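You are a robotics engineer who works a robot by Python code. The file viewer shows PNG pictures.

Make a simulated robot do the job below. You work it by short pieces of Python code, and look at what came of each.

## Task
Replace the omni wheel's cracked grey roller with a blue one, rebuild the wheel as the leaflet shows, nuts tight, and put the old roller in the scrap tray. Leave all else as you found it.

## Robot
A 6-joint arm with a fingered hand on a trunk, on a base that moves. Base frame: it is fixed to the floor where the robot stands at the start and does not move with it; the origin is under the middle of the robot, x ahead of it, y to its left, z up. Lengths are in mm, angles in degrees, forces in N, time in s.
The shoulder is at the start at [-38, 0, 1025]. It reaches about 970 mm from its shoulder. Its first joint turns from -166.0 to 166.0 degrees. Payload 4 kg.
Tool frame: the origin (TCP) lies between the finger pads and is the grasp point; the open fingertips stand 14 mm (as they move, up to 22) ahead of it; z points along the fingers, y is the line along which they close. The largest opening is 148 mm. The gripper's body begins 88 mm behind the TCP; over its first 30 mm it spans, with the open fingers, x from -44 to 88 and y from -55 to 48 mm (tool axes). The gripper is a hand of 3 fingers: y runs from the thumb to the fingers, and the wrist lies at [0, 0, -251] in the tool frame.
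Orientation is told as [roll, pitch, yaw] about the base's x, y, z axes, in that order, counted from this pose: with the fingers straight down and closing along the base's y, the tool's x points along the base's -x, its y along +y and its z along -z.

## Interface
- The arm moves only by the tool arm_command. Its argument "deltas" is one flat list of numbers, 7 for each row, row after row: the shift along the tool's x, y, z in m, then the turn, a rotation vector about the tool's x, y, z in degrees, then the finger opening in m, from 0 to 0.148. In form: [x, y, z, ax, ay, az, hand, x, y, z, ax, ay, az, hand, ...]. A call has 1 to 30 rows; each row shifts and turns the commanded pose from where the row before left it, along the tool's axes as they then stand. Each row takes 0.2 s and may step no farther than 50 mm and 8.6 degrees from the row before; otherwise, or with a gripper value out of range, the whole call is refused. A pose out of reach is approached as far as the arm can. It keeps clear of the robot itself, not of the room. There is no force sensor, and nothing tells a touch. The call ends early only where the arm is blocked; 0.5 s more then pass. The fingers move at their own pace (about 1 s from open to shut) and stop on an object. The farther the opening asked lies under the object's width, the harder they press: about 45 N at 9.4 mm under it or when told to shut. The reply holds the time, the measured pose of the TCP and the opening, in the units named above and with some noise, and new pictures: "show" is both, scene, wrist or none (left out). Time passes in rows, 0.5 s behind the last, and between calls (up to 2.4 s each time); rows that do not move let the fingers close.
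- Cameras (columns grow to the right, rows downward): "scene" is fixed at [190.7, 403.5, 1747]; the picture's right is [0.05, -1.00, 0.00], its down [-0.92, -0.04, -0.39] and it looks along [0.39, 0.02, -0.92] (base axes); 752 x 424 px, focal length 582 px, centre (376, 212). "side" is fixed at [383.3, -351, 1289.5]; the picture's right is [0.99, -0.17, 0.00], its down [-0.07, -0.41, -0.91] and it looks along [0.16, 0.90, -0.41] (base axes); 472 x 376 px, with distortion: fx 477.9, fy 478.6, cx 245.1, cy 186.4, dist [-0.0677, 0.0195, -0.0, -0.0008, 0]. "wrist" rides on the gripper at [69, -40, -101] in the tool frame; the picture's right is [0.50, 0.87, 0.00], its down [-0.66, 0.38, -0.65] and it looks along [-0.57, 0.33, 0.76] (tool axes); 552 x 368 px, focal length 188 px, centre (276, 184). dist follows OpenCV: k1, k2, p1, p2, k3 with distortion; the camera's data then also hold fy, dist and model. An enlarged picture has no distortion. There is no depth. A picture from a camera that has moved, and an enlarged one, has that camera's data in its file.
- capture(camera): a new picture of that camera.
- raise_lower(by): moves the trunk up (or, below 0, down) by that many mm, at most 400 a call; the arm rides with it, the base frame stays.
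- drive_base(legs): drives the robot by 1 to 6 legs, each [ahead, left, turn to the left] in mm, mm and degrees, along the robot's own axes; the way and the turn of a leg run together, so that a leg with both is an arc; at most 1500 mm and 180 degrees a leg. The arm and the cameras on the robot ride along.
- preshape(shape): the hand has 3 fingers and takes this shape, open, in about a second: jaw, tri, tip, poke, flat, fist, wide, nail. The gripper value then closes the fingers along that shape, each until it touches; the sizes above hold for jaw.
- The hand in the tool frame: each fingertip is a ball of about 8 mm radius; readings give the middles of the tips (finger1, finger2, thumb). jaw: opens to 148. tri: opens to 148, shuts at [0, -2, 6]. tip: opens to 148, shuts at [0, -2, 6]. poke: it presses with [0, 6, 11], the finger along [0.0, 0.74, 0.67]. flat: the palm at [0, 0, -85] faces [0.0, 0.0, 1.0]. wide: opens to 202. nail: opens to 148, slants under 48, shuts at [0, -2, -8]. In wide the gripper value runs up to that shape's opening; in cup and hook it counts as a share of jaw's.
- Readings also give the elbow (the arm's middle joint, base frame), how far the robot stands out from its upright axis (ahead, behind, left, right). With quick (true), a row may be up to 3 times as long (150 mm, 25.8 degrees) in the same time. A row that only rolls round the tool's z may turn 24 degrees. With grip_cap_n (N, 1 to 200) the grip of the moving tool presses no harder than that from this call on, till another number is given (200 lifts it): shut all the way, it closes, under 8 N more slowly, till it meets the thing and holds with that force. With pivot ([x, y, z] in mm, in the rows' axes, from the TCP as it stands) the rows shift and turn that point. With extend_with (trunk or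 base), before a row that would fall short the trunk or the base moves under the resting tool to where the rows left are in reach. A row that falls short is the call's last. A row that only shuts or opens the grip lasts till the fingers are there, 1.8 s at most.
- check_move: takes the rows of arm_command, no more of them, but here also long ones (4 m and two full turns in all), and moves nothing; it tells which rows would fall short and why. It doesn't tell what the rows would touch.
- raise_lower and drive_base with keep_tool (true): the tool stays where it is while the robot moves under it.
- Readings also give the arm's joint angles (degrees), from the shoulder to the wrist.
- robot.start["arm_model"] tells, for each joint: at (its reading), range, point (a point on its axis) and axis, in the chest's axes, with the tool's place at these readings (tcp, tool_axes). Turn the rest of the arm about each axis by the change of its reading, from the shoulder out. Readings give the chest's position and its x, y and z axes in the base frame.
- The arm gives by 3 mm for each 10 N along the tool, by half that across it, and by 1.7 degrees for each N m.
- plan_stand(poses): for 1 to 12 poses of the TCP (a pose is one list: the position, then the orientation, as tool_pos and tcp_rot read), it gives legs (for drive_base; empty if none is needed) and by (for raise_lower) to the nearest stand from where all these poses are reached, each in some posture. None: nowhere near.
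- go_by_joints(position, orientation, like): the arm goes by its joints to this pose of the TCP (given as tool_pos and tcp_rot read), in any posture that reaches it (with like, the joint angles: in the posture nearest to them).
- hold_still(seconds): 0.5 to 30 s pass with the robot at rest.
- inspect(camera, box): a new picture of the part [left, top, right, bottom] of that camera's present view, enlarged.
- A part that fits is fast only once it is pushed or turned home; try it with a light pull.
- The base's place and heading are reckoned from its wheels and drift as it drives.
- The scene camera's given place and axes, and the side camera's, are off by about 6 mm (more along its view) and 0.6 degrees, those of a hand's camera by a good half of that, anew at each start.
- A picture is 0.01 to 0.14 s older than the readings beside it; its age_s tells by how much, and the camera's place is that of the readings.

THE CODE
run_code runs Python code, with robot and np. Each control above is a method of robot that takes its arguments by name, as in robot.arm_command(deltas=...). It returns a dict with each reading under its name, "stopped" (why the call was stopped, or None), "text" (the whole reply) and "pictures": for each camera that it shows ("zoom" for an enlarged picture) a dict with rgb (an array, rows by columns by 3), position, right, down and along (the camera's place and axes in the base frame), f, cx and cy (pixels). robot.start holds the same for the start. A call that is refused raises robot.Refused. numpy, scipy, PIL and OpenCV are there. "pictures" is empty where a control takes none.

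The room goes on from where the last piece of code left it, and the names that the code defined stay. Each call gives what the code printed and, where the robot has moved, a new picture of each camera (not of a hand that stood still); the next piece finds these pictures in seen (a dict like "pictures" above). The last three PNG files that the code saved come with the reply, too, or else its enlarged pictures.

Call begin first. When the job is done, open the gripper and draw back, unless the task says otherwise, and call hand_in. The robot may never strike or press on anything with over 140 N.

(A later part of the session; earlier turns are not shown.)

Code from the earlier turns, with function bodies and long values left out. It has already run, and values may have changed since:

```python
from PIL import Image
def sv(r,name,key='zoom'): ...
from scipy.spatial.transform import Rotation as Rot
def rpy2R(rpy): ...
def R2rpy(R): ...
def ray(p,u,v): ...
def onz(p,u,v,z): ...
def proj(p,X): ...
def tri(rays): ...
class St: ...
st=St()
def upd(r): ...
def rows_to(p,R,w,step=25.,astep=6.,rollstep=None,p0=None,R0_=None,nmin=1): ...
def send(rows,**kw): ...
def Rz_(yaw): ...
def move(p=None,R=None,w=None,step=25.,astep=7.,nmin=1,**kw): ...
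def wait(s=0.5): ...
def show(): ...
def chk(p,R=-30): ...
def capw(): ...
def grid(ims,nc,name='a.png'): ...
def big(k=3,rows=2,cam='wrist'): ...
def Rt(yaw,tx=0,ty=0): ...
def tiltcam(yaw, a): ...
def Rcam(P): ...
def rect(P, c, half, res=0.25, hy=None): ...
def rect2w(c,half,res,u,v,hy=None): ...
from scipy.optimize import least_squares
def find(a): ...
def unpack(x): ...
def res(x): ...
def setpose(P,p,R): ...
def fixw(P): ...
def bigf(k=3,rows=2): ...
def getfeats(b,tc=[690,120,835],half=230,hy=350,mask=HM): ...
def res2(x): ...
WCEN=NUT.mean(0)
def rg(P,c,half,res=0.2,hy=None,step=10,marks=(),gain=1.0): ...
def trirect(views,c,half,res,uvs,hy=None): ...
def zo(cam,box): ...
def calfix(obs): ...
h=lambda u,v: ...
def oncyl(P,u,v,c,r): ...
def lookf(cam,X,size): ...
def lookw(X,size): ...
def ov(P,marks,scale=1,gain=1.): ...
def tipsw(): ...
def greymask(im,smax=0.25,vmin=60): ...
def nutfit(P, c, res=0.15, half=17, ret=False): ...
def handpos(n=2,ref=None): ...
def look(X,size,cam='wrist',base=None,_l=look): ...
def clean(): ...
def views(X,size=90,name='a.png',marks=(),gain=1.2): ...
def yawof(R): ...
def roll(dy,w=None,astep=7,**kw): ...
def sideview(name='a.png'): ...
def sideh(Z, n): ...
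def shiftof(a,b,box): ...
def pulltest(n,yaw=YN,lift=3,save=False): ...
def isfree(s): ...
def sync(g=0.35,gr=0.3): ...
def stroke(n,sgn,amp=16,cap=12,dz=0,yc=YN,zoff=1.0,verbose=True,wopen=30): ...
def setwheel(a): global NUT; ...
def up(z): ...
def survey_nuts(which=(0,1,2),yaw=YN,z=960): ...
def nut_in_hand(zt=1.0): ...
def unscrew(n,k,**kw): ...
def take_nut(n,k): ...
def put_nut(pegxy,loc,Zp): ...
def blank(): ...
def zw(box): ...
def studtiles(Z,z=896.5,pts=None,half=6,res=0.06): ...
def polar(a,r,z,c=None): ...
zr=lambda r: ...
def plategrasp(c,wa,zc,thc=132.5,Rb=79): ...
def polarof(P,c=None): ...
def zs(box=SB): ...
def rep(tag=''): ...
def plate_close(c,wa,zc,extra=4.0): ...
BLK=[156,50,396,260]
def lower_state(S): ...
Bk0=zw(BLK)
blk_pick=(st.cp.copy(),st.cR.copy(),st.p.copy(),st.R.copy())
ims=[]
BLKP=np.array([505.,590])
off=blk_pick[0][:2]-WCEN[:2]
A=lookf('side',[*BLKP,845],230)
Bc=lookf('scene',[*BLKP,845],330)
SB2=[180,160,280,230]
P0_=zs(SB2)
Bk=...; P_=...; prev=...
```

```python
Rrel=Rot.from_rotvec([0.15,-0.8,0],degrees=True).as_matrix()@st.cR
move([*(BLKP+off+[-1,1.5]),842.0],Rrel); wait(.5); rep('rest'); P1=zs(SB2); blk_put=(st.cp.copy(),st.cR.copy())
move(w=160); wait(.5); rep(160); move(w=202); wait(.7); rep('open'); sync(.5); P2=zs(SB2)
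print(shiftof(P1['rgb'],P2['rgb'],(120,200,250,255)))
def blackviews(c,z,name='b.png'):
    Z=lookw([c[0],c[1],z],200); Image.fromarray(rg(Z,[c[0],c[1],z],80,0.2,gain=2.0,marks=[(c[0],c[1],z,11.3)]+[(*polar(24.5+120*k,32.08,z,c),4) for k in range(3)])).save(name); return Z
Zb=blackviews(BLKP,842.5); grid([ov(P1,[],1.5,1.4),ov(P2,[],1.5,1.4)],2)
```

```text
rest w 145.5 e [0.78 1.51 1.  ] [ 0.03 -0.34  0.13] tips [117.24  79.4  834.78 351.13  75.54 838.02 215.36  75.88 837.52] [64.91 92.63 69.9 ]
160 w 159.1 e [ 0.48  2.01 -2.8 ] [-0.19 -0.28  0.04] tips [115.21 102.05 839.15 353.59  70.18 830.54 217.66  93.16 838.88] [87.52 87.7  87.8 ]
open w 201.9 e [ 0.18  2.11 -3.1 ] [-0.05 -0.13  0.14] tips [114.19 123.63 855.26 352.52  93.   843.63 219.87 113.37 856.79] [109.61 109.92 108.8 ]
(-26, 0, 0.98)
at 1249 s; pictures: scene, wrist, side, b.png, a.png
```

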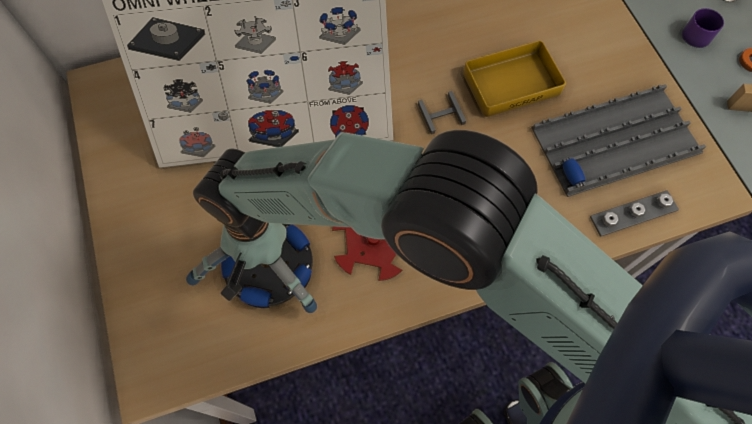

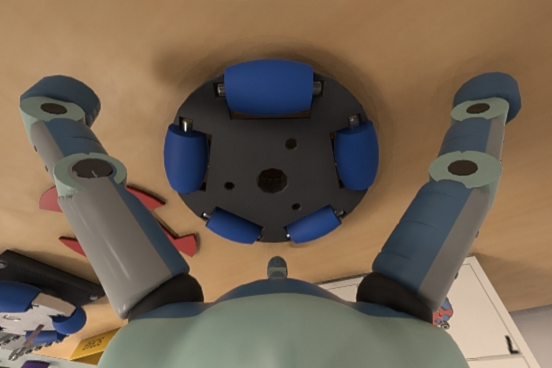

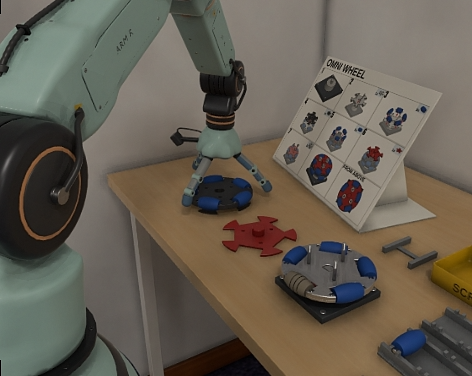

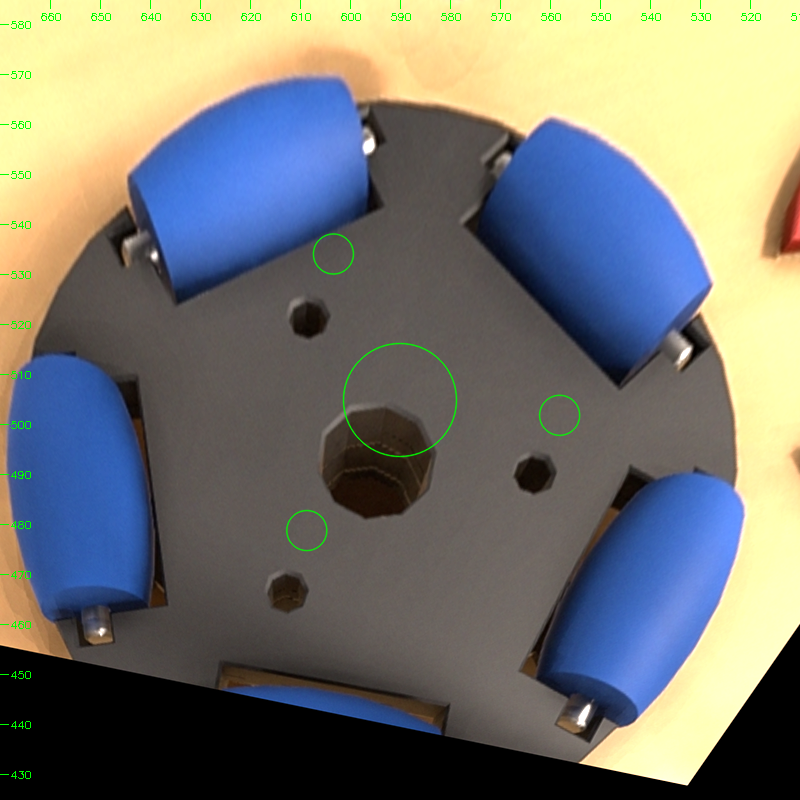

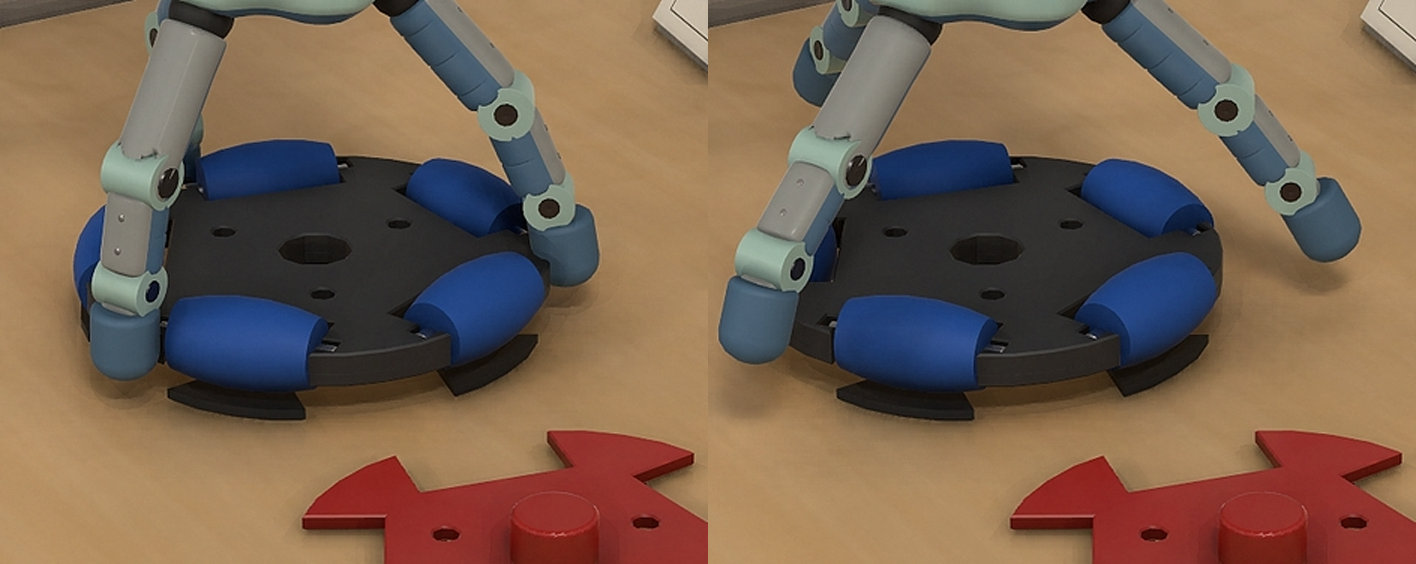

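```python
BLKC=np.array([492.8,594.5,0]); st.pc=BLKC
gp,gR,gT=plategrasp(BLKC,24.3,836.8)
move(gp,gR,step=4); wait(.5); sync(.5); move(gp,gR); wait(.5); rep('at'); P1=zs(SB2)
for w,cap in ((0,1),(0,1),(0,3),(0,6)):
    move(w=w,grip_cap_n=cap); wait(1.0); rep((w,cap)); P2=zs(SB2); s=shiftof(P1['rgb'],P2['rgb'],(160,145,235,200)); print('   plate',s)
    if abs(s[0])>14: break
grid([ov(P1,[],1.5,1.4),ov(P2,[],1.5,1.4)],2)
```

```text
[ 98.29  67.26   4.77 -19.35 840.08] 1.5090825857170264e-06
at w 201.9 e [0.05 0.68 0.42] [-0.02 -0.16 -0.02] tips [115.85 120.37 857.11 348.94  91.11 843.82 220.52 118.35 859.51] [109.61 109.92 108.8 ]
(0, 1) w 153.2 e [0.25 0.68 0.42] [-0.02 -0.16 -0.02] tips [120.77  79.75 837.09 348.38  81.37 839.5  217.89  94.09 838.63] [ 67.44 100.37  83.4 ]
   plate (-1, 0, 0.99)
(0, 1) w 153.2 e [0.25 0.68 0.42] [-0.02 -0.16 -0.02] tips [120.77  79.75 837.09 348.38  81.37 839.5  217.89  94.09 838.63] [ 67.44 100.37  83.4 ]
   plate (-1, 0, 0.99)
(0, 3) w 150.1 e [0.15 0.78 0.52] [-0.01 -0.3  -0.03] tips [121.09  80.66 837.61 348.52  80.53 838.5  217.54  92.31 837.22] [68.13 99.75 81.5 ]
   plate (-2, 1, 0.99)
(0, 6) w 147.8 e [0.15 0.78 0.62] [-0.01 -0.3  -0.03] tips [122.4   78.28 837.18 348.63  80.24 838.22 216.59  88.43 837.11] [65.4  99.49 77.4 ]
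   plate (-4, 2, 0.99)
at 1262 s; pictures: scene, wrist, side, a.png
```

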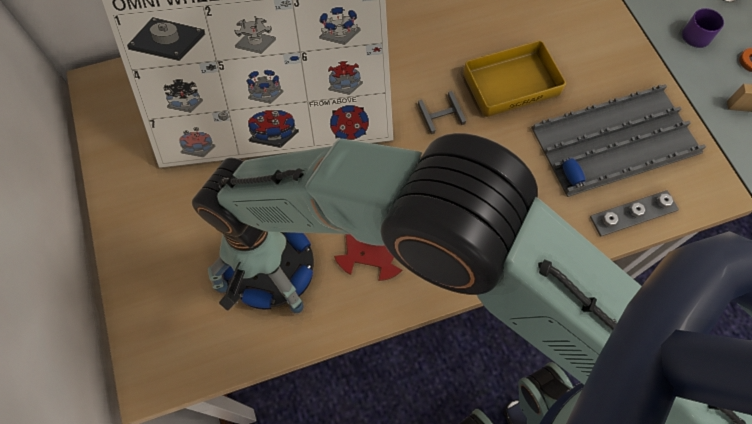

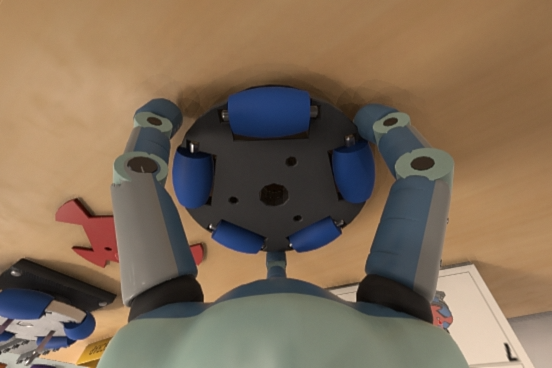

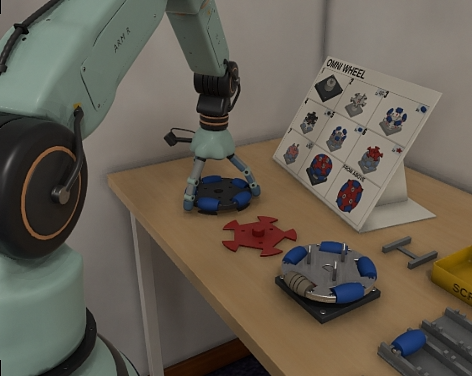

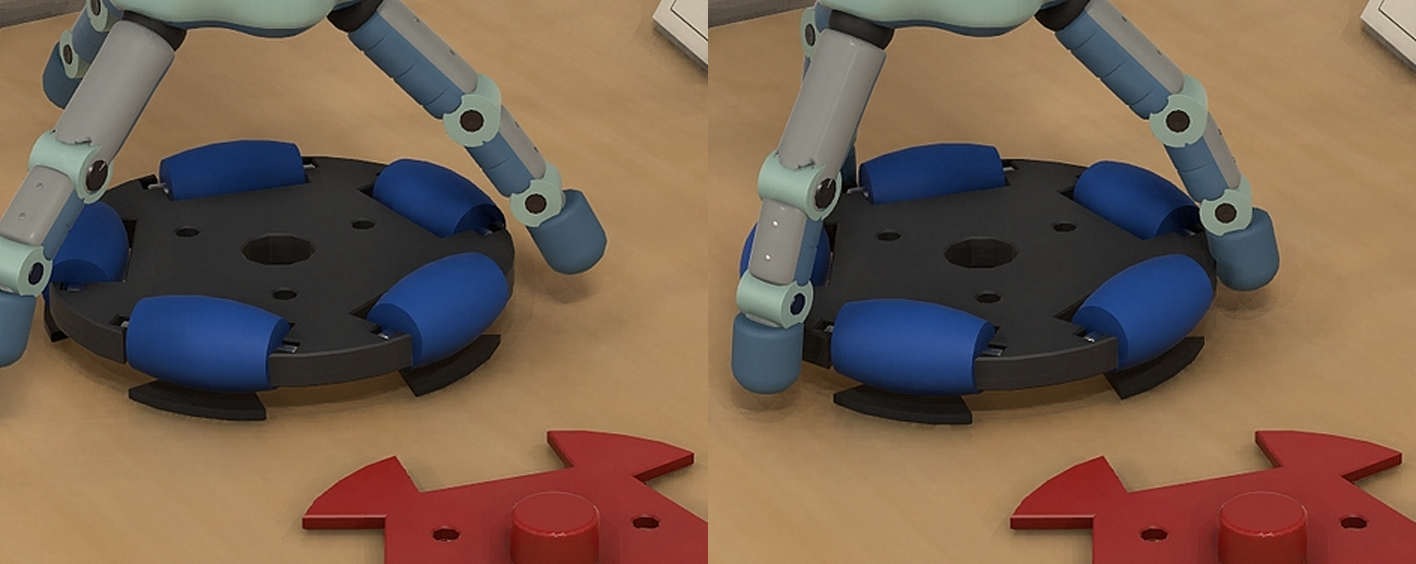

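```python
for w,cap in ((0,10),(0,16),(0,28)):
    move(w=w,grip_cap_n=cap); wait(1.0); rep((w,cap)); P2=zs(SB2); s=shiftof(P1['rgb'],P2['rgb'],(160,145,235,200)); print('   plate',s)
Zw=lookw([*BLKC[:2],840],260)
move(w=202); wait(.7); rep('open'); P3=zs(SB2); print(shiftof(P1['rgb'],P3['rgb'],(160,145,235,200)))
grid([ov(P2,[],1.5,1.4),ov(Zw,[],1.5,1.4)],2)
```

```text
(0, 10) w 145.7 e [0.15 0.78 0.72] [ 0.05 -0.23 -0.13] tips [123.84  77.01 837.02 347.25  77.57 837.58 215.95  83.3  835.09] [63.73 96.9  72.1 ]
   plate (-5, 4, 0.99)
(0, 16) w 145.3 e [-0.05  0.78  1.02] [-0.01 -0.3  -0.03] tips [124.05  77.14 837.22 347.34  77.38 838.02 215.67  83.66 834.52] [63.73 96.9  72.2 ]
   plate (-5, 4, 0.98)
(0, 28) w 144.4 e [-0.65  0.98  0.32] [-0.01 -0.3  -0.03] tips [124.51  75.71 836.72 347.59  76.75 838.23 214.99  82.16 834.55] [61.8  96.82 70.3 ]
   plate (-5, 4, 0.98)
open w 200.5 e [0.25 0.98 1.12] [ 0.12 -0.15 -0.03] tips [115.36 121.01 856.95 348.72  91.85 845.2  220.62 118.33 859.21] [110.15 110.47 109.1 ]
(-5, 4, 0.98)
at 1271 s; pictures: scene, wrist, side, a.png
```

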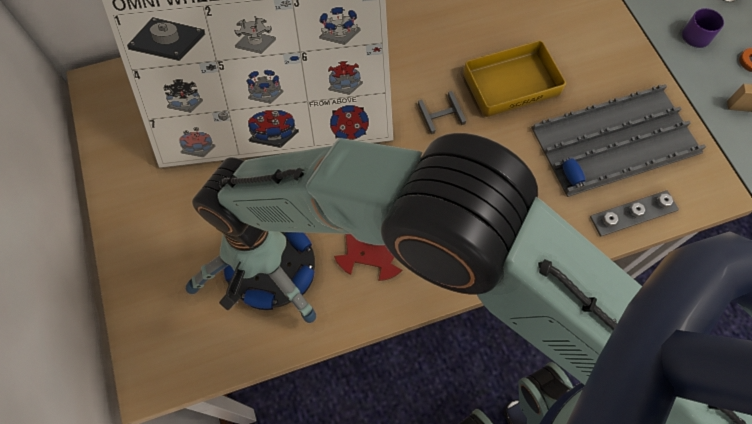

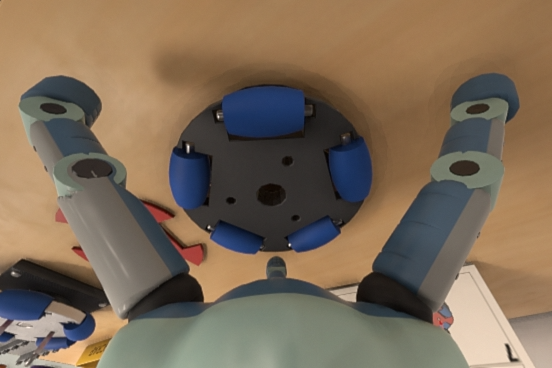

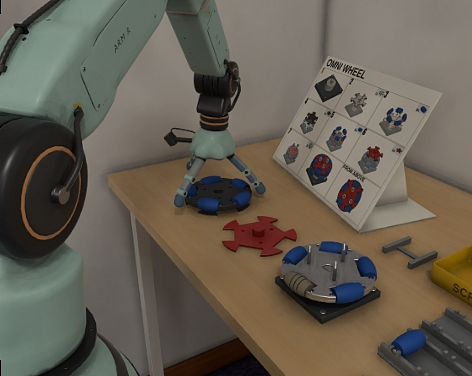

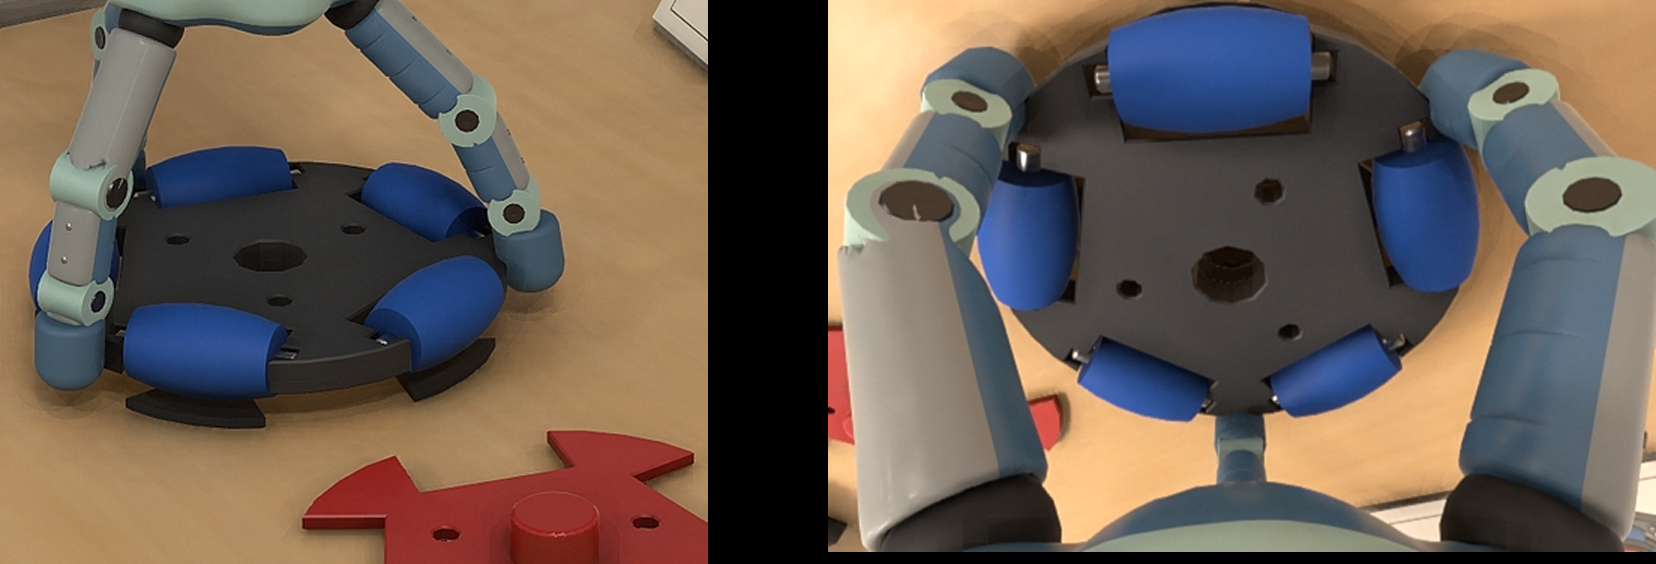

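```python
move(st.cp+[0,0,40],step=8); move([st.cp[0],st.cp[1],960],-41.5); move([560,330,985],-41.5,w=148); upd(robot.preshape(shape='jaw')); st.cw=148
GV=[]; G0=polar(204.5,59.5,858)
for p,yaw in ((polar(204.5,20,930),-5.5),(polar(204.5,50,925),-95.5),(polar(204.5,50,925),-185.5)):
    move([p[0],p[1],950],yaw,astep=8); move(p); wait(.7); sync(); GV.append(lookw(G0,110)); GV.append(lookw([WCEN[0],WCEN[1],870],190))
move([WCEN[0],WCEN[1],1030],-100); wait(.5)
A=lookf('side',G0+[10,0,0],110); Image.fromarray(ov(A,[],2,1.3)).save('b.png')
grid(GV[0::2]+GV[1::2],3,'a.png')
```

```text
at 1292 s; pictures: scene, wrist, side, b.png, a.png
```

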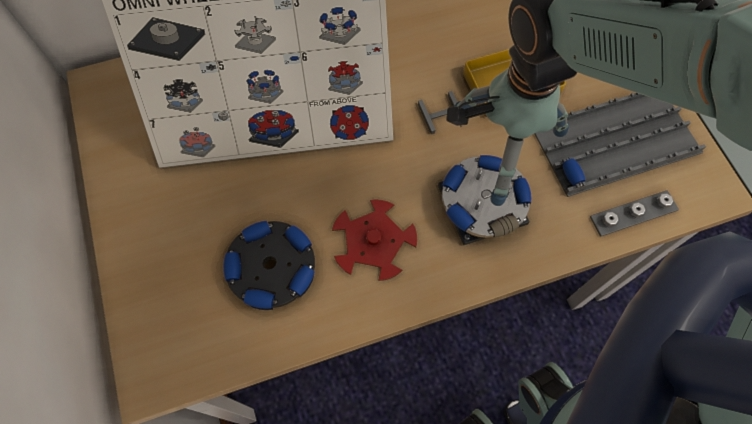

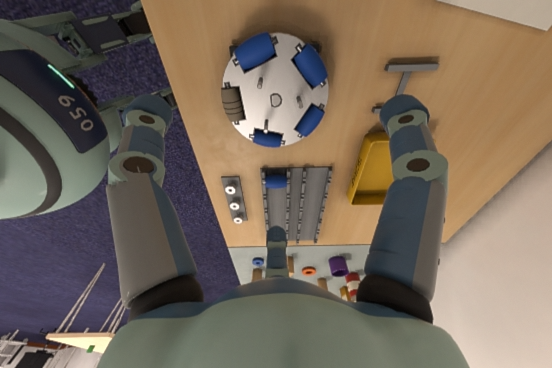

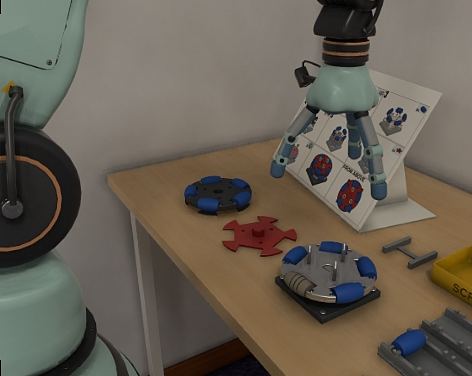

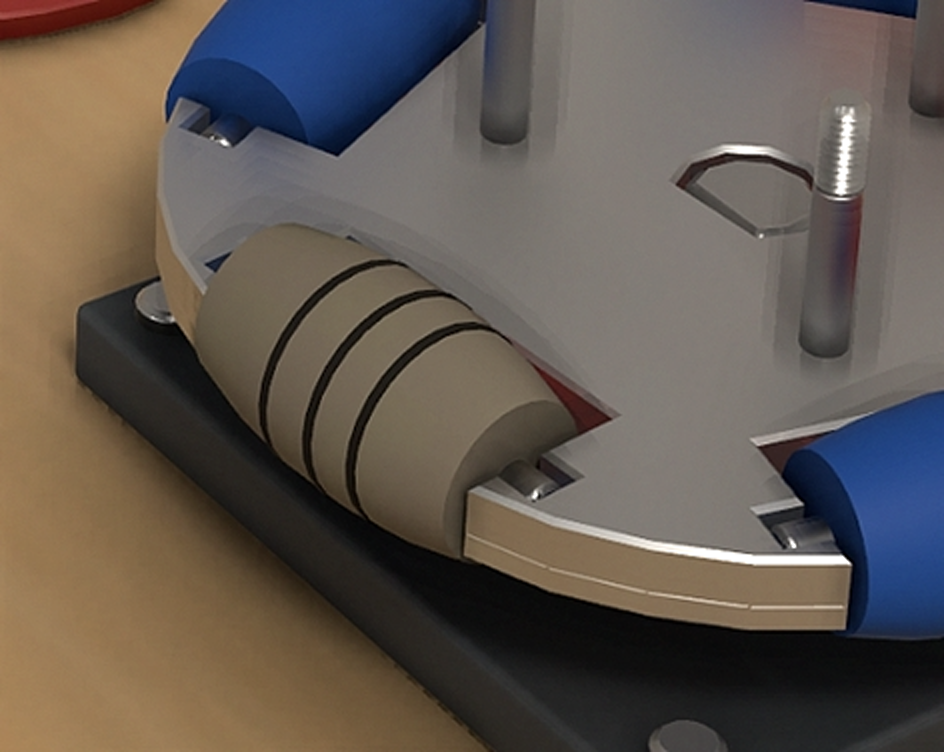

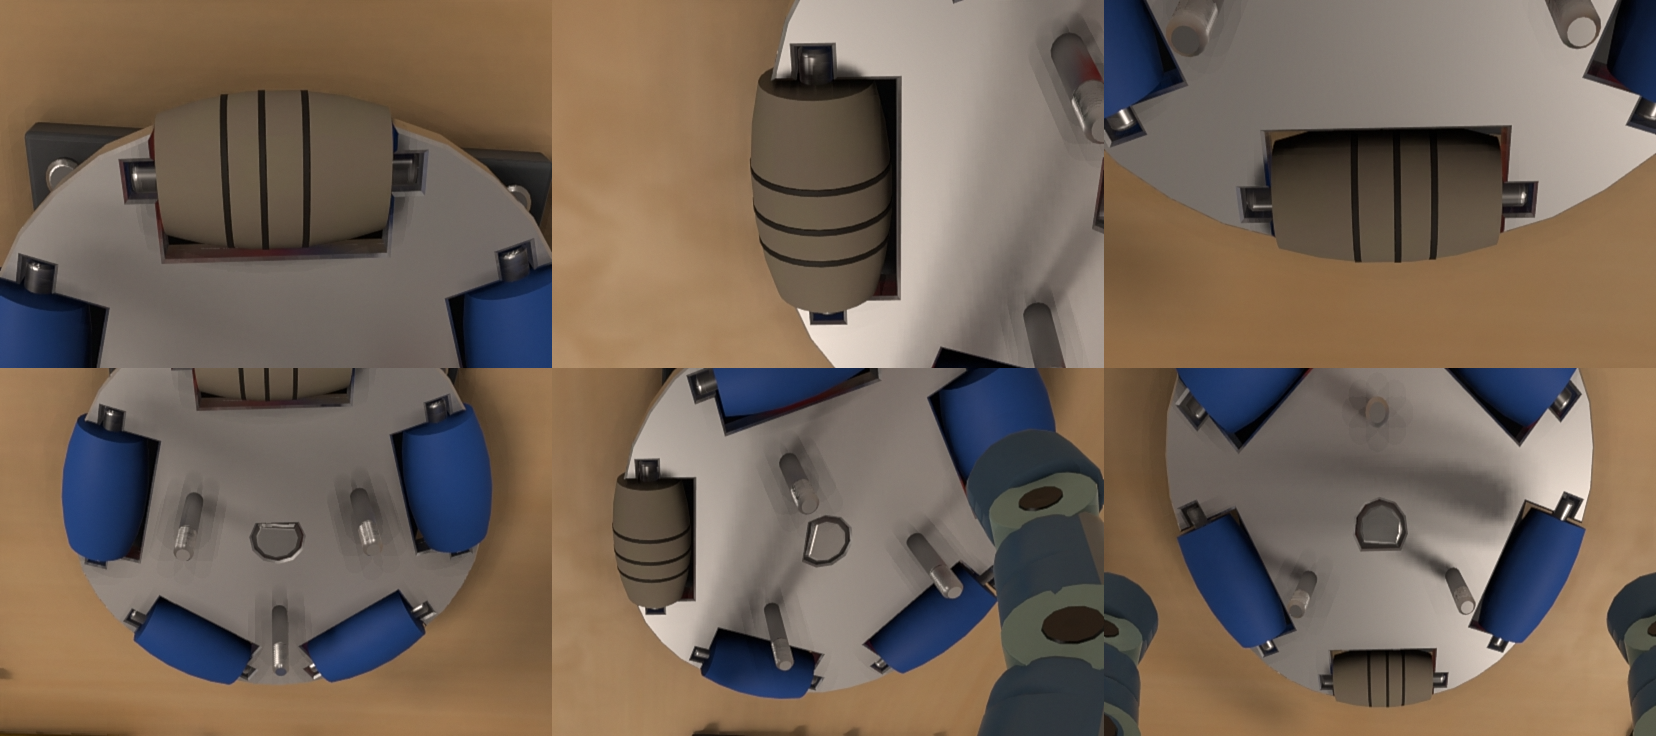

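```python
gc=[G0[0],G0[1],863]
grid([rg(b,gc,36,0.13,step=5) for b in GV[0::2]],3,'a.png')
grid(sum([studtiles(b) for b in GV[1::2]],[]),9,'b.png')
```

```text
at 1292 s; pictures: a.png, b.png
```

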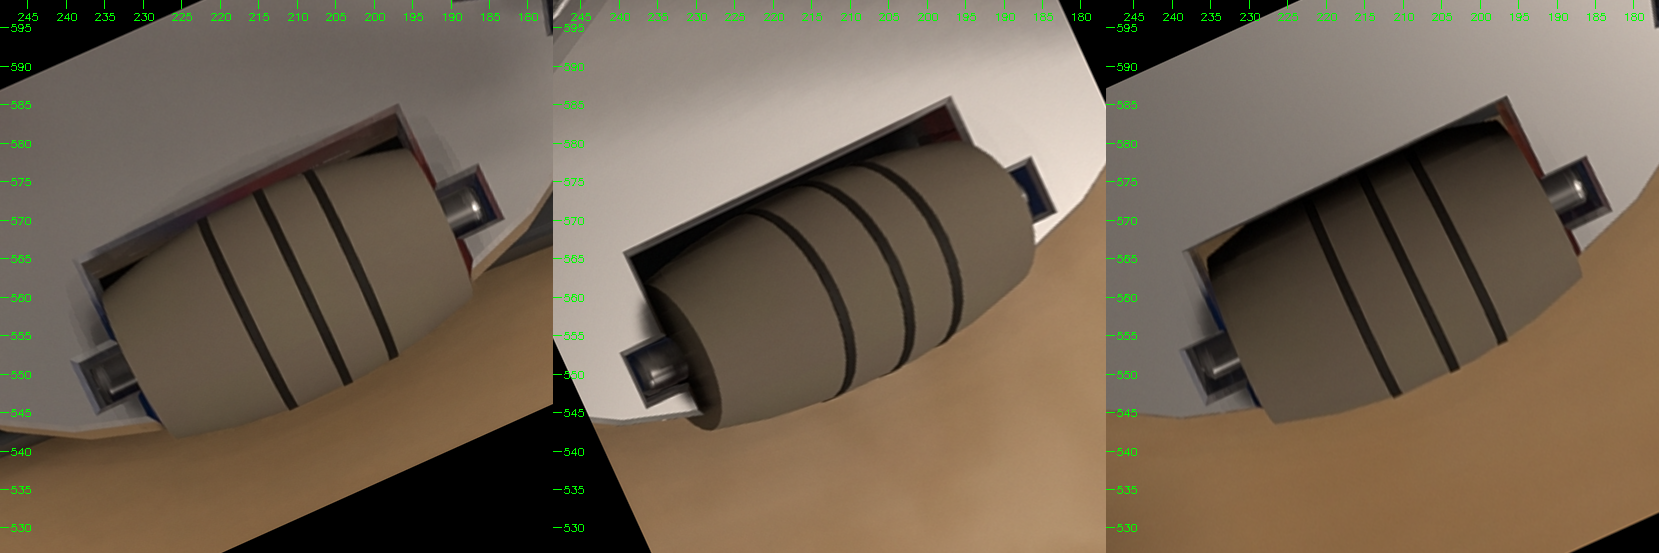

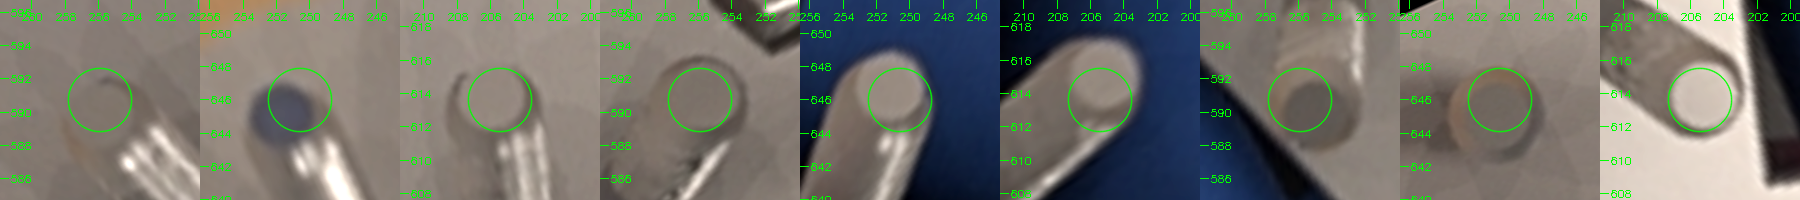

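```python
WA=25.7; SLOT=np.array([561.65,211.1,859.3]); setwheel(WA-21.1)
def rollergrasp(c,naz,tau=28,delta=4.0,e=5.5):
    # c: roller centre, naz: azimuth of the side on which the single finger (finger2) stands, leaning that way by tau
    n=np.array([np.cos(np.radians(naz)),np.sin(np.radians(naz)),0]); v=np.array([-n[1],n[0],0])
    R=Rot.from_rotvec(v*tau,degrees=True).as_matrix()@Rz_(naz-30)
    f2=np.array([-.866,.5,0]); inh=f2*e+[0,0,6+delta]
    return c-R@inh,R,inh
def rloc(P,c,naz):
    n=np.array([np.cos(np.radians(naz)),np.sin(np.radians(naz)),0]); v=np.array([-n[1],n[0],0]); d=np.atleast_2d(P)-c
    return np.stack([d@v,d@n,d[:,2]],1)
p,R,inh=rollergrasp(SLOT,WA+180); print(p,R2rpy(R))
for r_ in (34,26): print(r_,rloc(p+np.array([[.866*r_,.5*r_,6],[-.866*r_,.5*r_,6],[0,-r_,6]])@R.T,SLOT,WA+180))
print(robot.check_move(deltas=[float(x) for row in rows_to(p,R,50,step=2000,astep=400) for x in row])['text'])
AM=robot.start['arm_model']
def fk(j,chestp,chestR):
    Rr=np.eye(3); t=np.zeros(3)
    for a0_,pt,ax,a in zip(AM['at'],AM['point'],AM['axis'],j):
        if np.linalg.norm(ax)==0: continue
        Q=Rot.from_rotvec(np.array(ax)/np.linalg.norm(ax)*(a-a0_),degrees=True).as_matrix(); pt=np.array(pt)
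        t=t+Rr@(pt-Q@pt); Rr=Rr@Q
    return chestp+chestR@(Rr@np.array(AM['tcp'])+t),chestR@Rr@np.array(AM['tool_axes']).T
cP=np.array(st.r['chest position']); cRm=np.array(st.r['chest axes']).T
print(fk(st.j,cP,cRm)[0],st.p)
def ik(p,R,j0,shift=(0,0,0)):
    def f(j):
        q,Q=fk(j,cP+np.array(shift),cRm); return np.concatenate([q-p,100*Rot.from_matrix(Q@R.T).as_rotvec()])
    return least_squares(f,j0).x
hd=np.radians(33.7)
for back in (0,80,140,200):
    print(back,ik(p,R,[9,20,0,125,0,30,110],(-back*np.cos(hd),-back*np.sin(hd),0)))
```

```text
[561.8  211.17 870.71] [-14.89  23.99 172.52]
34 [[ 29.44 -17.99  14.09]
 [  0.    27.04  -9.85]
 [-29.44 -17.99  14.09]]
26 [[ 22.52 -14.46  12.22]
 [  0.    19.98  -6.09]
 [-22.52 -14.46  12.22]]
would fall short: row 1 (row 1: joint 3 at its end (1 is at the shoulder); short by 31.0 mm and 16.0 degrees; the last pose is in reach with the trunk moved by -150.0 mm; with extend_with the robot looks for a place from which the rows are in reach)
fingertips at the last pose, as now bent (base frame): [[627.0, 164.0, 885.0], [499.0, 181.0, 828.0], [566.0, 292.0, 885.0]]
[ 616.58  238.86 1029.55] [ 615.8  238.4 1030.6]
0 [  9.4   19.62  -0.   151.85  -3.81 -27.2  122.8 ]
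80 [  7.14  23.06  -0.   138.17  -1.44 -16.95 122.62]
140 [  6.05  26.81  -0.   127.3    1.29  -9.82 120.87]
200 [  5.24  31.32  -0.   115.71  14.13  -2.82 108.68]
at 1292 s; pictures: scene, wrist, side
```

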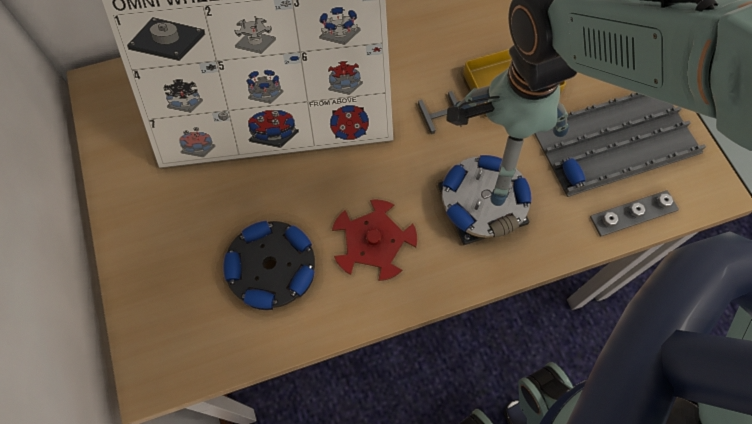

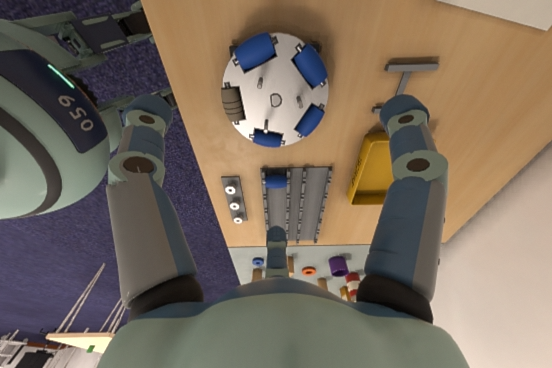

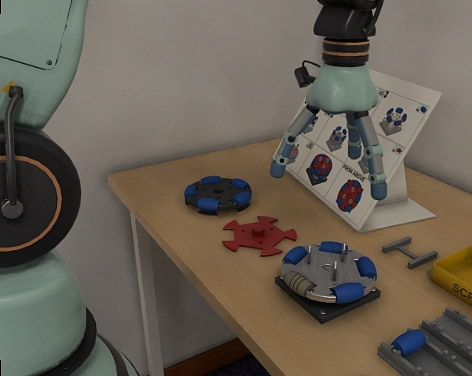

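```python
RACKC=np.array([675.3,80.6,841.3])
fw=np.array([np.cos(hd),np.sin(hd),0]); lf=np.array([-fw[1],fw[0],0])
def ik2(p,R,j0,cp_,cR_):
    def f(j):
        q,Q=fk(j,cp_,cR_); return np.concatenate([q-p,100*Rot.from_matrix(Q@R.T).as_rotvec()])
    s=least_squares(f,j0); return np.delete(s.x,2).round(0),round(s.cost,1)
for tau in (20,26):
  p,R,inh=rollergrasp(SLOT,WA+180,tau)
  for back,left,dz in ((80,0,-100),(120,0,-100),(120,0,-180),(160,0,-180),(60,120,-100),(100,100,-150)):
    pit=np.interp(dz,[-200,-100,0],[13.8,10.8,7.8]); Rc=Rot.from_euler('yz',[pit,33.7],degrees=True).as_matrix(); cp_=cP-fw*back+lf*left+[0,0,dz]+fw*dz*0.1
    pr,Rr,_=rollergrasp(RACKC,111,18)
    print(tau,(back,left,dz),ik2(p,R,[9,20,0,125,0,30,110],cp_,Rc),ik2(p+[0,0,60],R,[9,20,0,125,0,30,110],cp_,Rc),ik2(pr,Rr,[30,20,0,125,0,30,-100],cp_,Rc))
```

```text
20 (80, 0, -100) (array([  8.,   6., 129.,   4.,  15., 117.]), np.float64(0.0)) (array([  8.,  -1., 125.,   3.,  25., 118.]), np.float64(0.0)) (array([  18.,   24.,  100.,  -21.,   45., -141.]), np.float64(0.0))
20 (120, 0, -100) (array([  7.,  10., 121.,   2.,  18., 119.]), np.float64(0.0)) (array([  7.,   4., 118.,   2.,  27., 120.]), np.float64(0.0)) (array([  17.,   29.,   91.,  -20.,   50., -141.]), np.float64(0.0))
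20 (120, 0, -180) (array([  7.,   1., 115.,   2.,  31., 120.]), np.float64(0.0)) (array([  7.,  -4., 110.,   2.,  41., 120.]), np.float64(0.0)) (array([  18.,   21.,   85.,  -16.,   60., -146.]), np.float64(0.0))
20 (160, 0, -180) (array([  6.,   6., 107.,   1.,  34., 121.]), np.float64(0.0)) (array([  7.,   2., 102.,   1.,  43., 121.]), np.float64(0.0)) (array([  16.,   27.,   75.,  -16.,   65., -147.]), np.float64(0.0))
20 (60, 120, -100) (array([ 27.,   8., 126.,  34.,  20.,  72.]), np.float64(0.0)) (array([ 28.,   2., 123.,  24.,  29.,  82.]), np.float64(0.0)) (array([  32.,   29.,   93.,  -17.,   44., -157.]), np.float64(0.0))
20 (100, 100, -150) (array([ 22.,   5., 117.,  19.,  28.,  91.]), np.float64(0.0)) (array([ 23.,   0., 113.,  16.,  37.,  95.]), np.float64(0.0)) (array([  28.,   27.,   83.,  -14.,   55., -157.]), np.float64(0.0))
26 (80, 0, -100) (array([  7.,   4., 134.,  10.,   5., 111.]), np.float64(0.0)) (array([  8.,  -3., 130.,   4.,  16., 117.]), np.float64(0.0)) (array([  18.,   24.,  100.,  -21.,   45., -141.]), np.float64(0.0))
26 (120, 0, -100) (array([  7.,   9., 126.,   3.,   8., 119.]), np.float64(0.0)) (array([  7.,   2., 123.,   2.,  18., 120.]), np.float64(0.0)) (array([  17.,   29.,   91.,  -20.,   50., -141.]), np.float64(0.0))
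26 (120, 0, -180) (array([  7.,  -2., 120.,   2.,  22., 120.]), np.float64(0.0)) (array([  7.,  -7., 115.,   2.,  32., 120.]), np.float64(0.0)) (array([  18.,   21.,   85.,  -16.,   60., -146.]), np.float64(0.0))
26 (160, 0, -180) (array([  6.,   3., 113.,   1.,  24., 121.]), np.float64(0.0)) (array([  6.,  -1., 108.,   1.,  34., 121.]), np.float64(0.0)) (array([  16.,   27.,   75.,  -16.,   65., -147.]), np.float64(0.0))
26 (60, 120, -100) (array([ 28.,   7., 131.,  61.,  15.,  44.]), np.float64(0.0)) (array([ 29.,  -0., 128.,  38.,  22.,  68.]), np.float64(0.0)) (array([  32.,   29.,   93.,  -17.,   44., -157.]), np.float64(0.0))
26 (100, 100, -150) (array([ 23.,   3., 122.,  32.,  21.,  79.]), np.float64(0.0)) (array([ 24.,  -2., 118.,  23.,  30.,  88.]), np.float64(0.0)) (array([  28.,   27.,   83.,  -14.,   55., -157.]), np.float64(0.0))
at 1292 s; pictures: none, as the robot has not moved
```

```python
for tau in (20,24,28):
  p,R,inh=rollergrasp(SLOT,WA+180,tau)
  for dz in (-160,-200,-240):
    pit=7.8-dz*0.03; Rc=Rot.from_euler('yz',[pit,33.7],degrees=True).as_matrix(); cp_=cP+[0,0,dz]+fw*dz*0.1
    pr,Rr,_=rollergrasp(RACKC,291,18)
    print(tau,dz,ik2(p,R,[9,0,0,135,0,30,110],cp_,Rc),ik2(p+[0,0,60],R,[9,0,0,135,0,30,110],cp_,Rc),ik2(pr,Rr,[30,10,0,115,20,40,0],cp_,Rc))
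move([620,220,1000],-150)
r=upd(robot.raise_lower(by=-200,keep_tool=True)); print(r['text']); show()
```

```text
20 -160 (array([ 10., -13., 138.,   7.,  23., 113.]), np.float64(0.0)) (array([ 11., -19., 132.,   5.,  35., 114.]), np.float64(0.0)) (array([ 41.,  16., 104.,  27.,  63., -14.]), np.float64(0.0))
20 -200 (array([ 11., -18., 133.,   6.,  31., 114.]), np.float64(0.0)) (array([ 11., -23., 127.,   5.,  42., 114.]), np.float64(0.0)) (array([ 42.,  12., 100.,  27.,  69., -12.]), np.float64(0.0))
20 -240 (array([ 11., -22., 129.,   6.,  39., 114.]), np.float64(0.0)) (array([ 12., -25., 121.,   5.,  49., 114.]), np.float64(0.0)) (array([ 43.,  10.,  96.,  27.,  75., -10.]), np.float64(0.0))
24 -160 (array([ 10., -14., 141.,   9.,  17., 110.]), np.float64(0.0)) (array([ 11., -21., 135.,   6.,  30., 113.]), np.float64(0.0)) (array([ 41.,  16., 104.,  27.,  63., -14.]), np.float64(0.0))
24 -200 (array([ 11., -20., 137.,   7.,  26., 112.]), np.float64(0.0)) (array([ 11., -25., 130.,   6.,  37., 114.]), np.float64(0.0)) (array([ 42.,  12., 100.,  27.,  69., -12.]), np.float64(0.0))
24 -240 (array([ 11., -24., 132.,   7.,  34., 113.]), np.float64(0.0)) (array([ 12., -28., 124.,   6.,  45., 114.]), np.float64(0.0)) (array([ 43.,  10.,  96.,  27.,  75., -10.]), np.float64(0.0))
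28 -160 (array([ 10., -16., 144.,  14.,  12., 105.]), np.float64(0.0)) (array([ 11., -23., 138.,   8.,  24., 111.]), np.float64(0.0)) (array([ 41.,  16., 104.,  27.,  63., -14.]), np.float64(0.0))
28 -200 (array([ 11., -21., 140.,  10.,  20., 110.]), np.float64(0.0)) (array([ 11., -27., 133.,   7.,  32., 112.]), np.float64(0.0)) (array([ 42.,  12., 100.,  27.,  69., -12.]), np.float64(0.0))
28 -240 (array([ 11., -26., 135.,   8.,  28., 112.]), np.float64(0.0)) (array([ 12., -30., 128.,   7.,  40., 113.]), np.float64(0.0)) (array([ 43.,  10.,  96.,  27.,  75., -10.]), np.float64(0.0))
time: 1297.2
tool_pos: [618.7, 219.2, 1002.2]
tcp_rot: [0.3, 0.1, -150.1]
grip_width: 147.0
shape: jaw
fingertips: [[69.5, 41.1, 6.3], [-71.3, 41.4, 6.3], [-0.8, -81.4, 5.2]]
joint angles: [13.6, -6.9, 0.0, 95.8, 2.8, 78.1, 80.0]
elbow: [294.6, 105.5, 1286.5]
trunk travel left (down, up): [-72.0, 245.0]
robot x, y, heading: [248.3, 73.4, 33.7]
stands out: [486.0, 316.0, 382.0, 260.0]
chest position: [203.3, 40.1, 924.9]
chest axes: [[0.8103, 0.54, -0.2276], [-0.5545, 0.8322, 0.0], [0.1894, 0.1262, 0.9737]]
t 1297.2 p [ 618.7  219.2 1002.2] rpy [0.3, 0.1, -150.1] err [-1.3 -0.8  2.2] [-0.21 -0.24 -0.1 ] w 147.0 j [13.6, -6.9, 0.0, 95.8, 2.8, 78.1, 80.0]
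at 1297 s; pictures: scene, wrist, side
```

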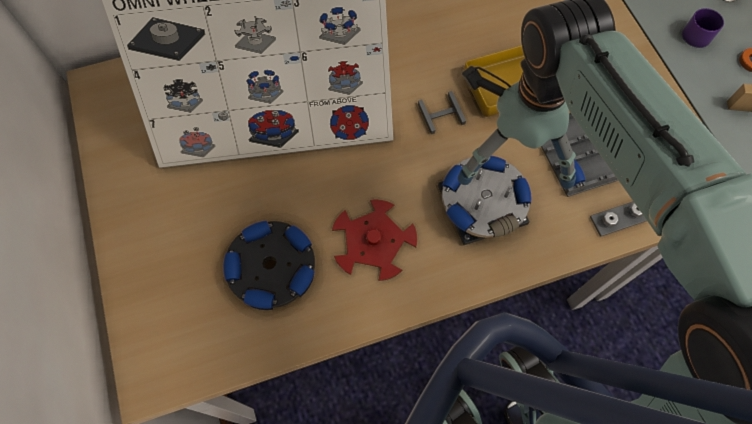

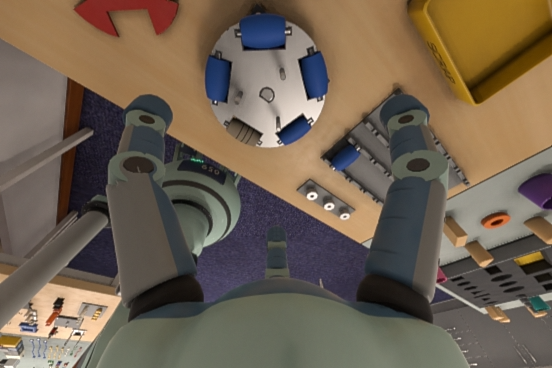

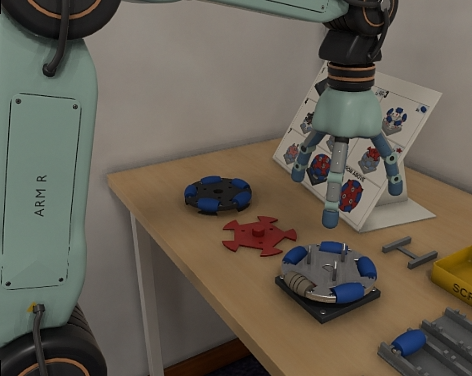

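```python
wait(.5); sync(.8,.8)
NAZ=WA+180; gp,gR,inh=rollergrasp(SLOT,NAZ,26); print(gp,chk(gp+[0,0,60],gR),chk(gp,gR))
move(gp+[0,0,100],Rz_(NAZ-30),w=52); move(gp+[0,0,70],gR); wait(1); sync(); move(gp+[0,0,30],gR,step=8); wait(.5); sync(); show()
def slotmarks(c,naz,z=863):
    n=np.array([np.cos(np.radians(naz)),np.sin(np.radians(naz)),0]); v=np.array([-n[1],n[0],0]); c=np.array([c[0],c[1],z])
    return [c+v*s*29.4+n*t*4 for s in(-1,1) for t in(-1,1)]+[c+v*s*23.35-n*15.0 for s in (-1,1)]
Z=lookw(SLOT,120); A=lookf('side',SLOT+[0,0,20],150)
grid([ov(Z,slotmarks(SLOT,NAZ),1.6,1.2),ov(A,slotmarks(SLOT,NAZ),1.6,1.3)],2)
```

```text
[562.15 211.34 870.7 ] every row is in reach every row is in reach
t 1303.6 p [561.5 213.2 901.4] rpy [-13.6, 22.4, 173.2] err [-0.43  1.21  0.46] [-0.07 -0.05  0.12] w 51.5 j [11.3, -26.0, 0.0, 137.7, 7.1, 29.5, 112.1]
at 1304 s; pictures: scene, wrist, side, a.png
```

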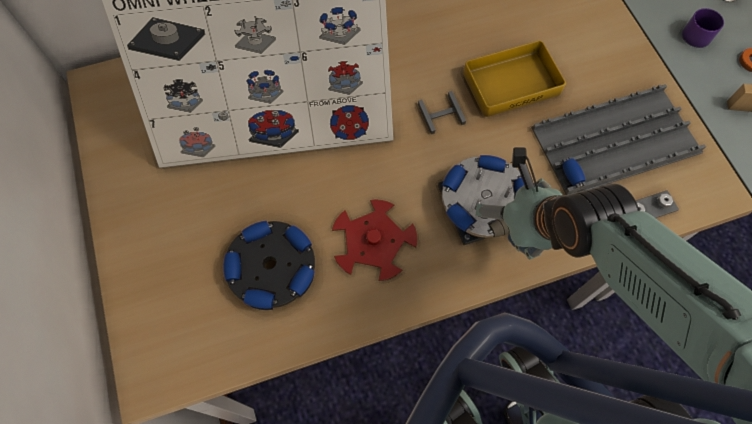

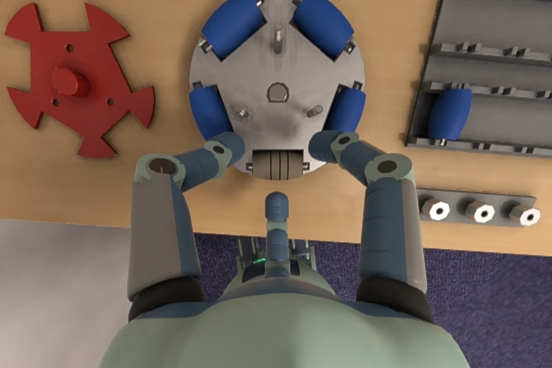

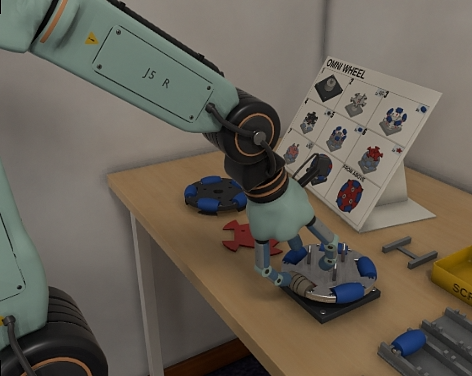

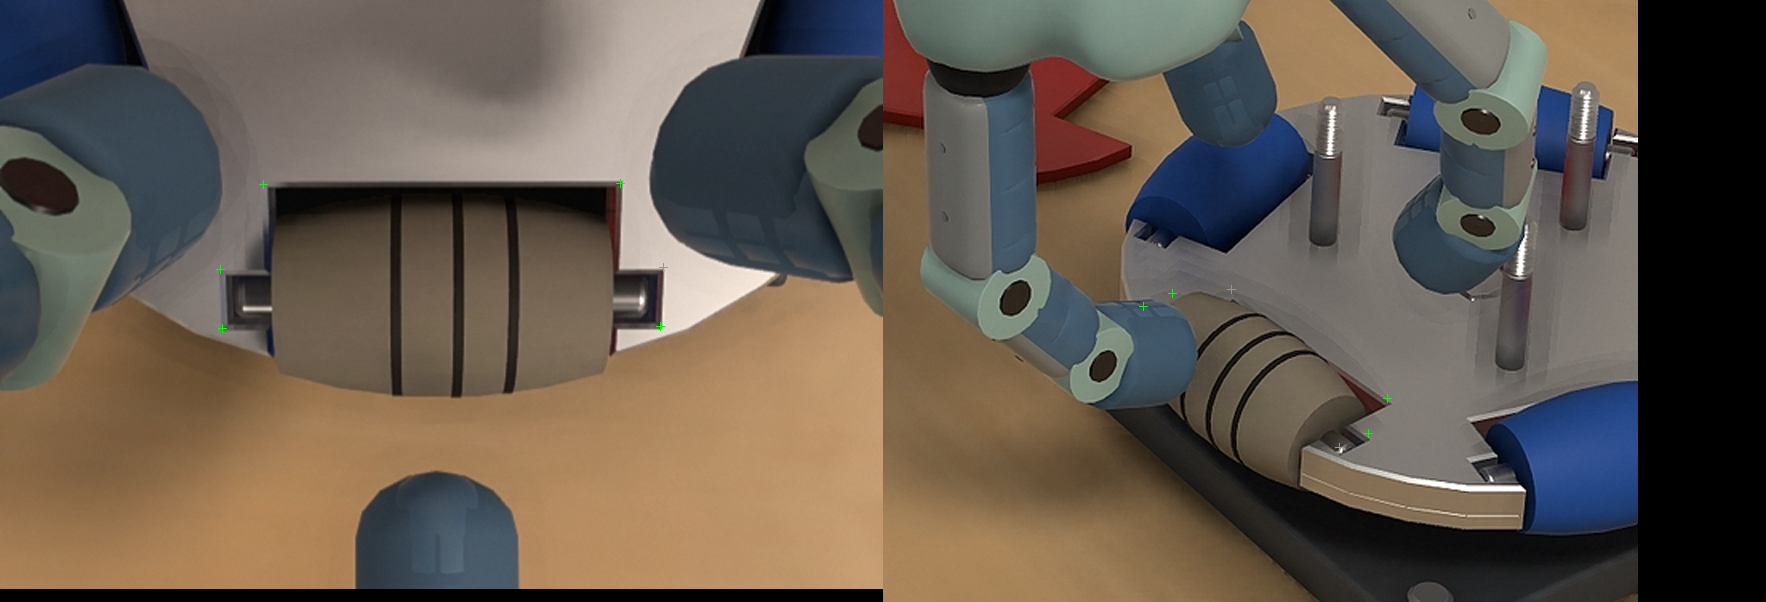

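```python
def rrep(tag,c,naz): print(tag,'w',st.w,'e',st.p-st.cp,Rot.from_matrix(st.R@st.cR.T).as_rotvec(degrees=True),'tips',rloc(tipsw(),c,naz).ravel(),np.linalg.norm(st.tips[:,:2],axis=1))
move(gp+[0,0,8],gR,step=6); sync(.3); move(gp,gR,step=3); wait(.5); rrep('at',SLOT,NAZ)
RB_=[206,115,346,208]; Gs0=lookf('side',SLOT+[0,0,10],120)
for cap in (1,4,8):
    move(w=0,grip_cap_n=cap); wait(.7); rrep(cap,SLOT,NAZ)
G_a=zw(RB_); A=lookf('side',SLOT+[0,0,10],120)
grid([ov(G_a,slotmarks(SLOT,NAZ),1.6,1.2),ov(A,[],1.6,1.3)],2)
```

```text
at w 51.5 e [-0.35  0.86 -0.3 ] [-0.11 -0.08  0.18] tips [ 27.61 -18.31  12.75  -1.1   27.33  -9.44 -30.37 -17.63  13.6 ] [33.02 34.12 33.7 ]
1 w 31.8 e [0.35 1.16 2.7 ] [ 0.06 -0.2   0.05] tips [ 16.79 -14.66  13.95  -0.87  19.4   -3.04 -20.72 -14.83  13.14] [21.29 26.21 23.  ]
4 w 31.6 e [-0.15  0.46  1.2 ] [-0.02 -0.09  0.11] tips [ 15.4  -12.81  13.11  -1.34  20.36  -3.23 -20.08 -13.15  12.61] [19.42 25.81 22.6 ]
8 w 30.8 e [-0.25  0.46  1.4 ] [-0.02 -0.09  0.11] tips [ 15.63 -11.98  13.17  -1.03  20.51  -2.84 -18.5  -11.67  12.47] [19.23 25.78 20.5 ]
at 1311 s; pictures: scene, wrist, side, a.png
```

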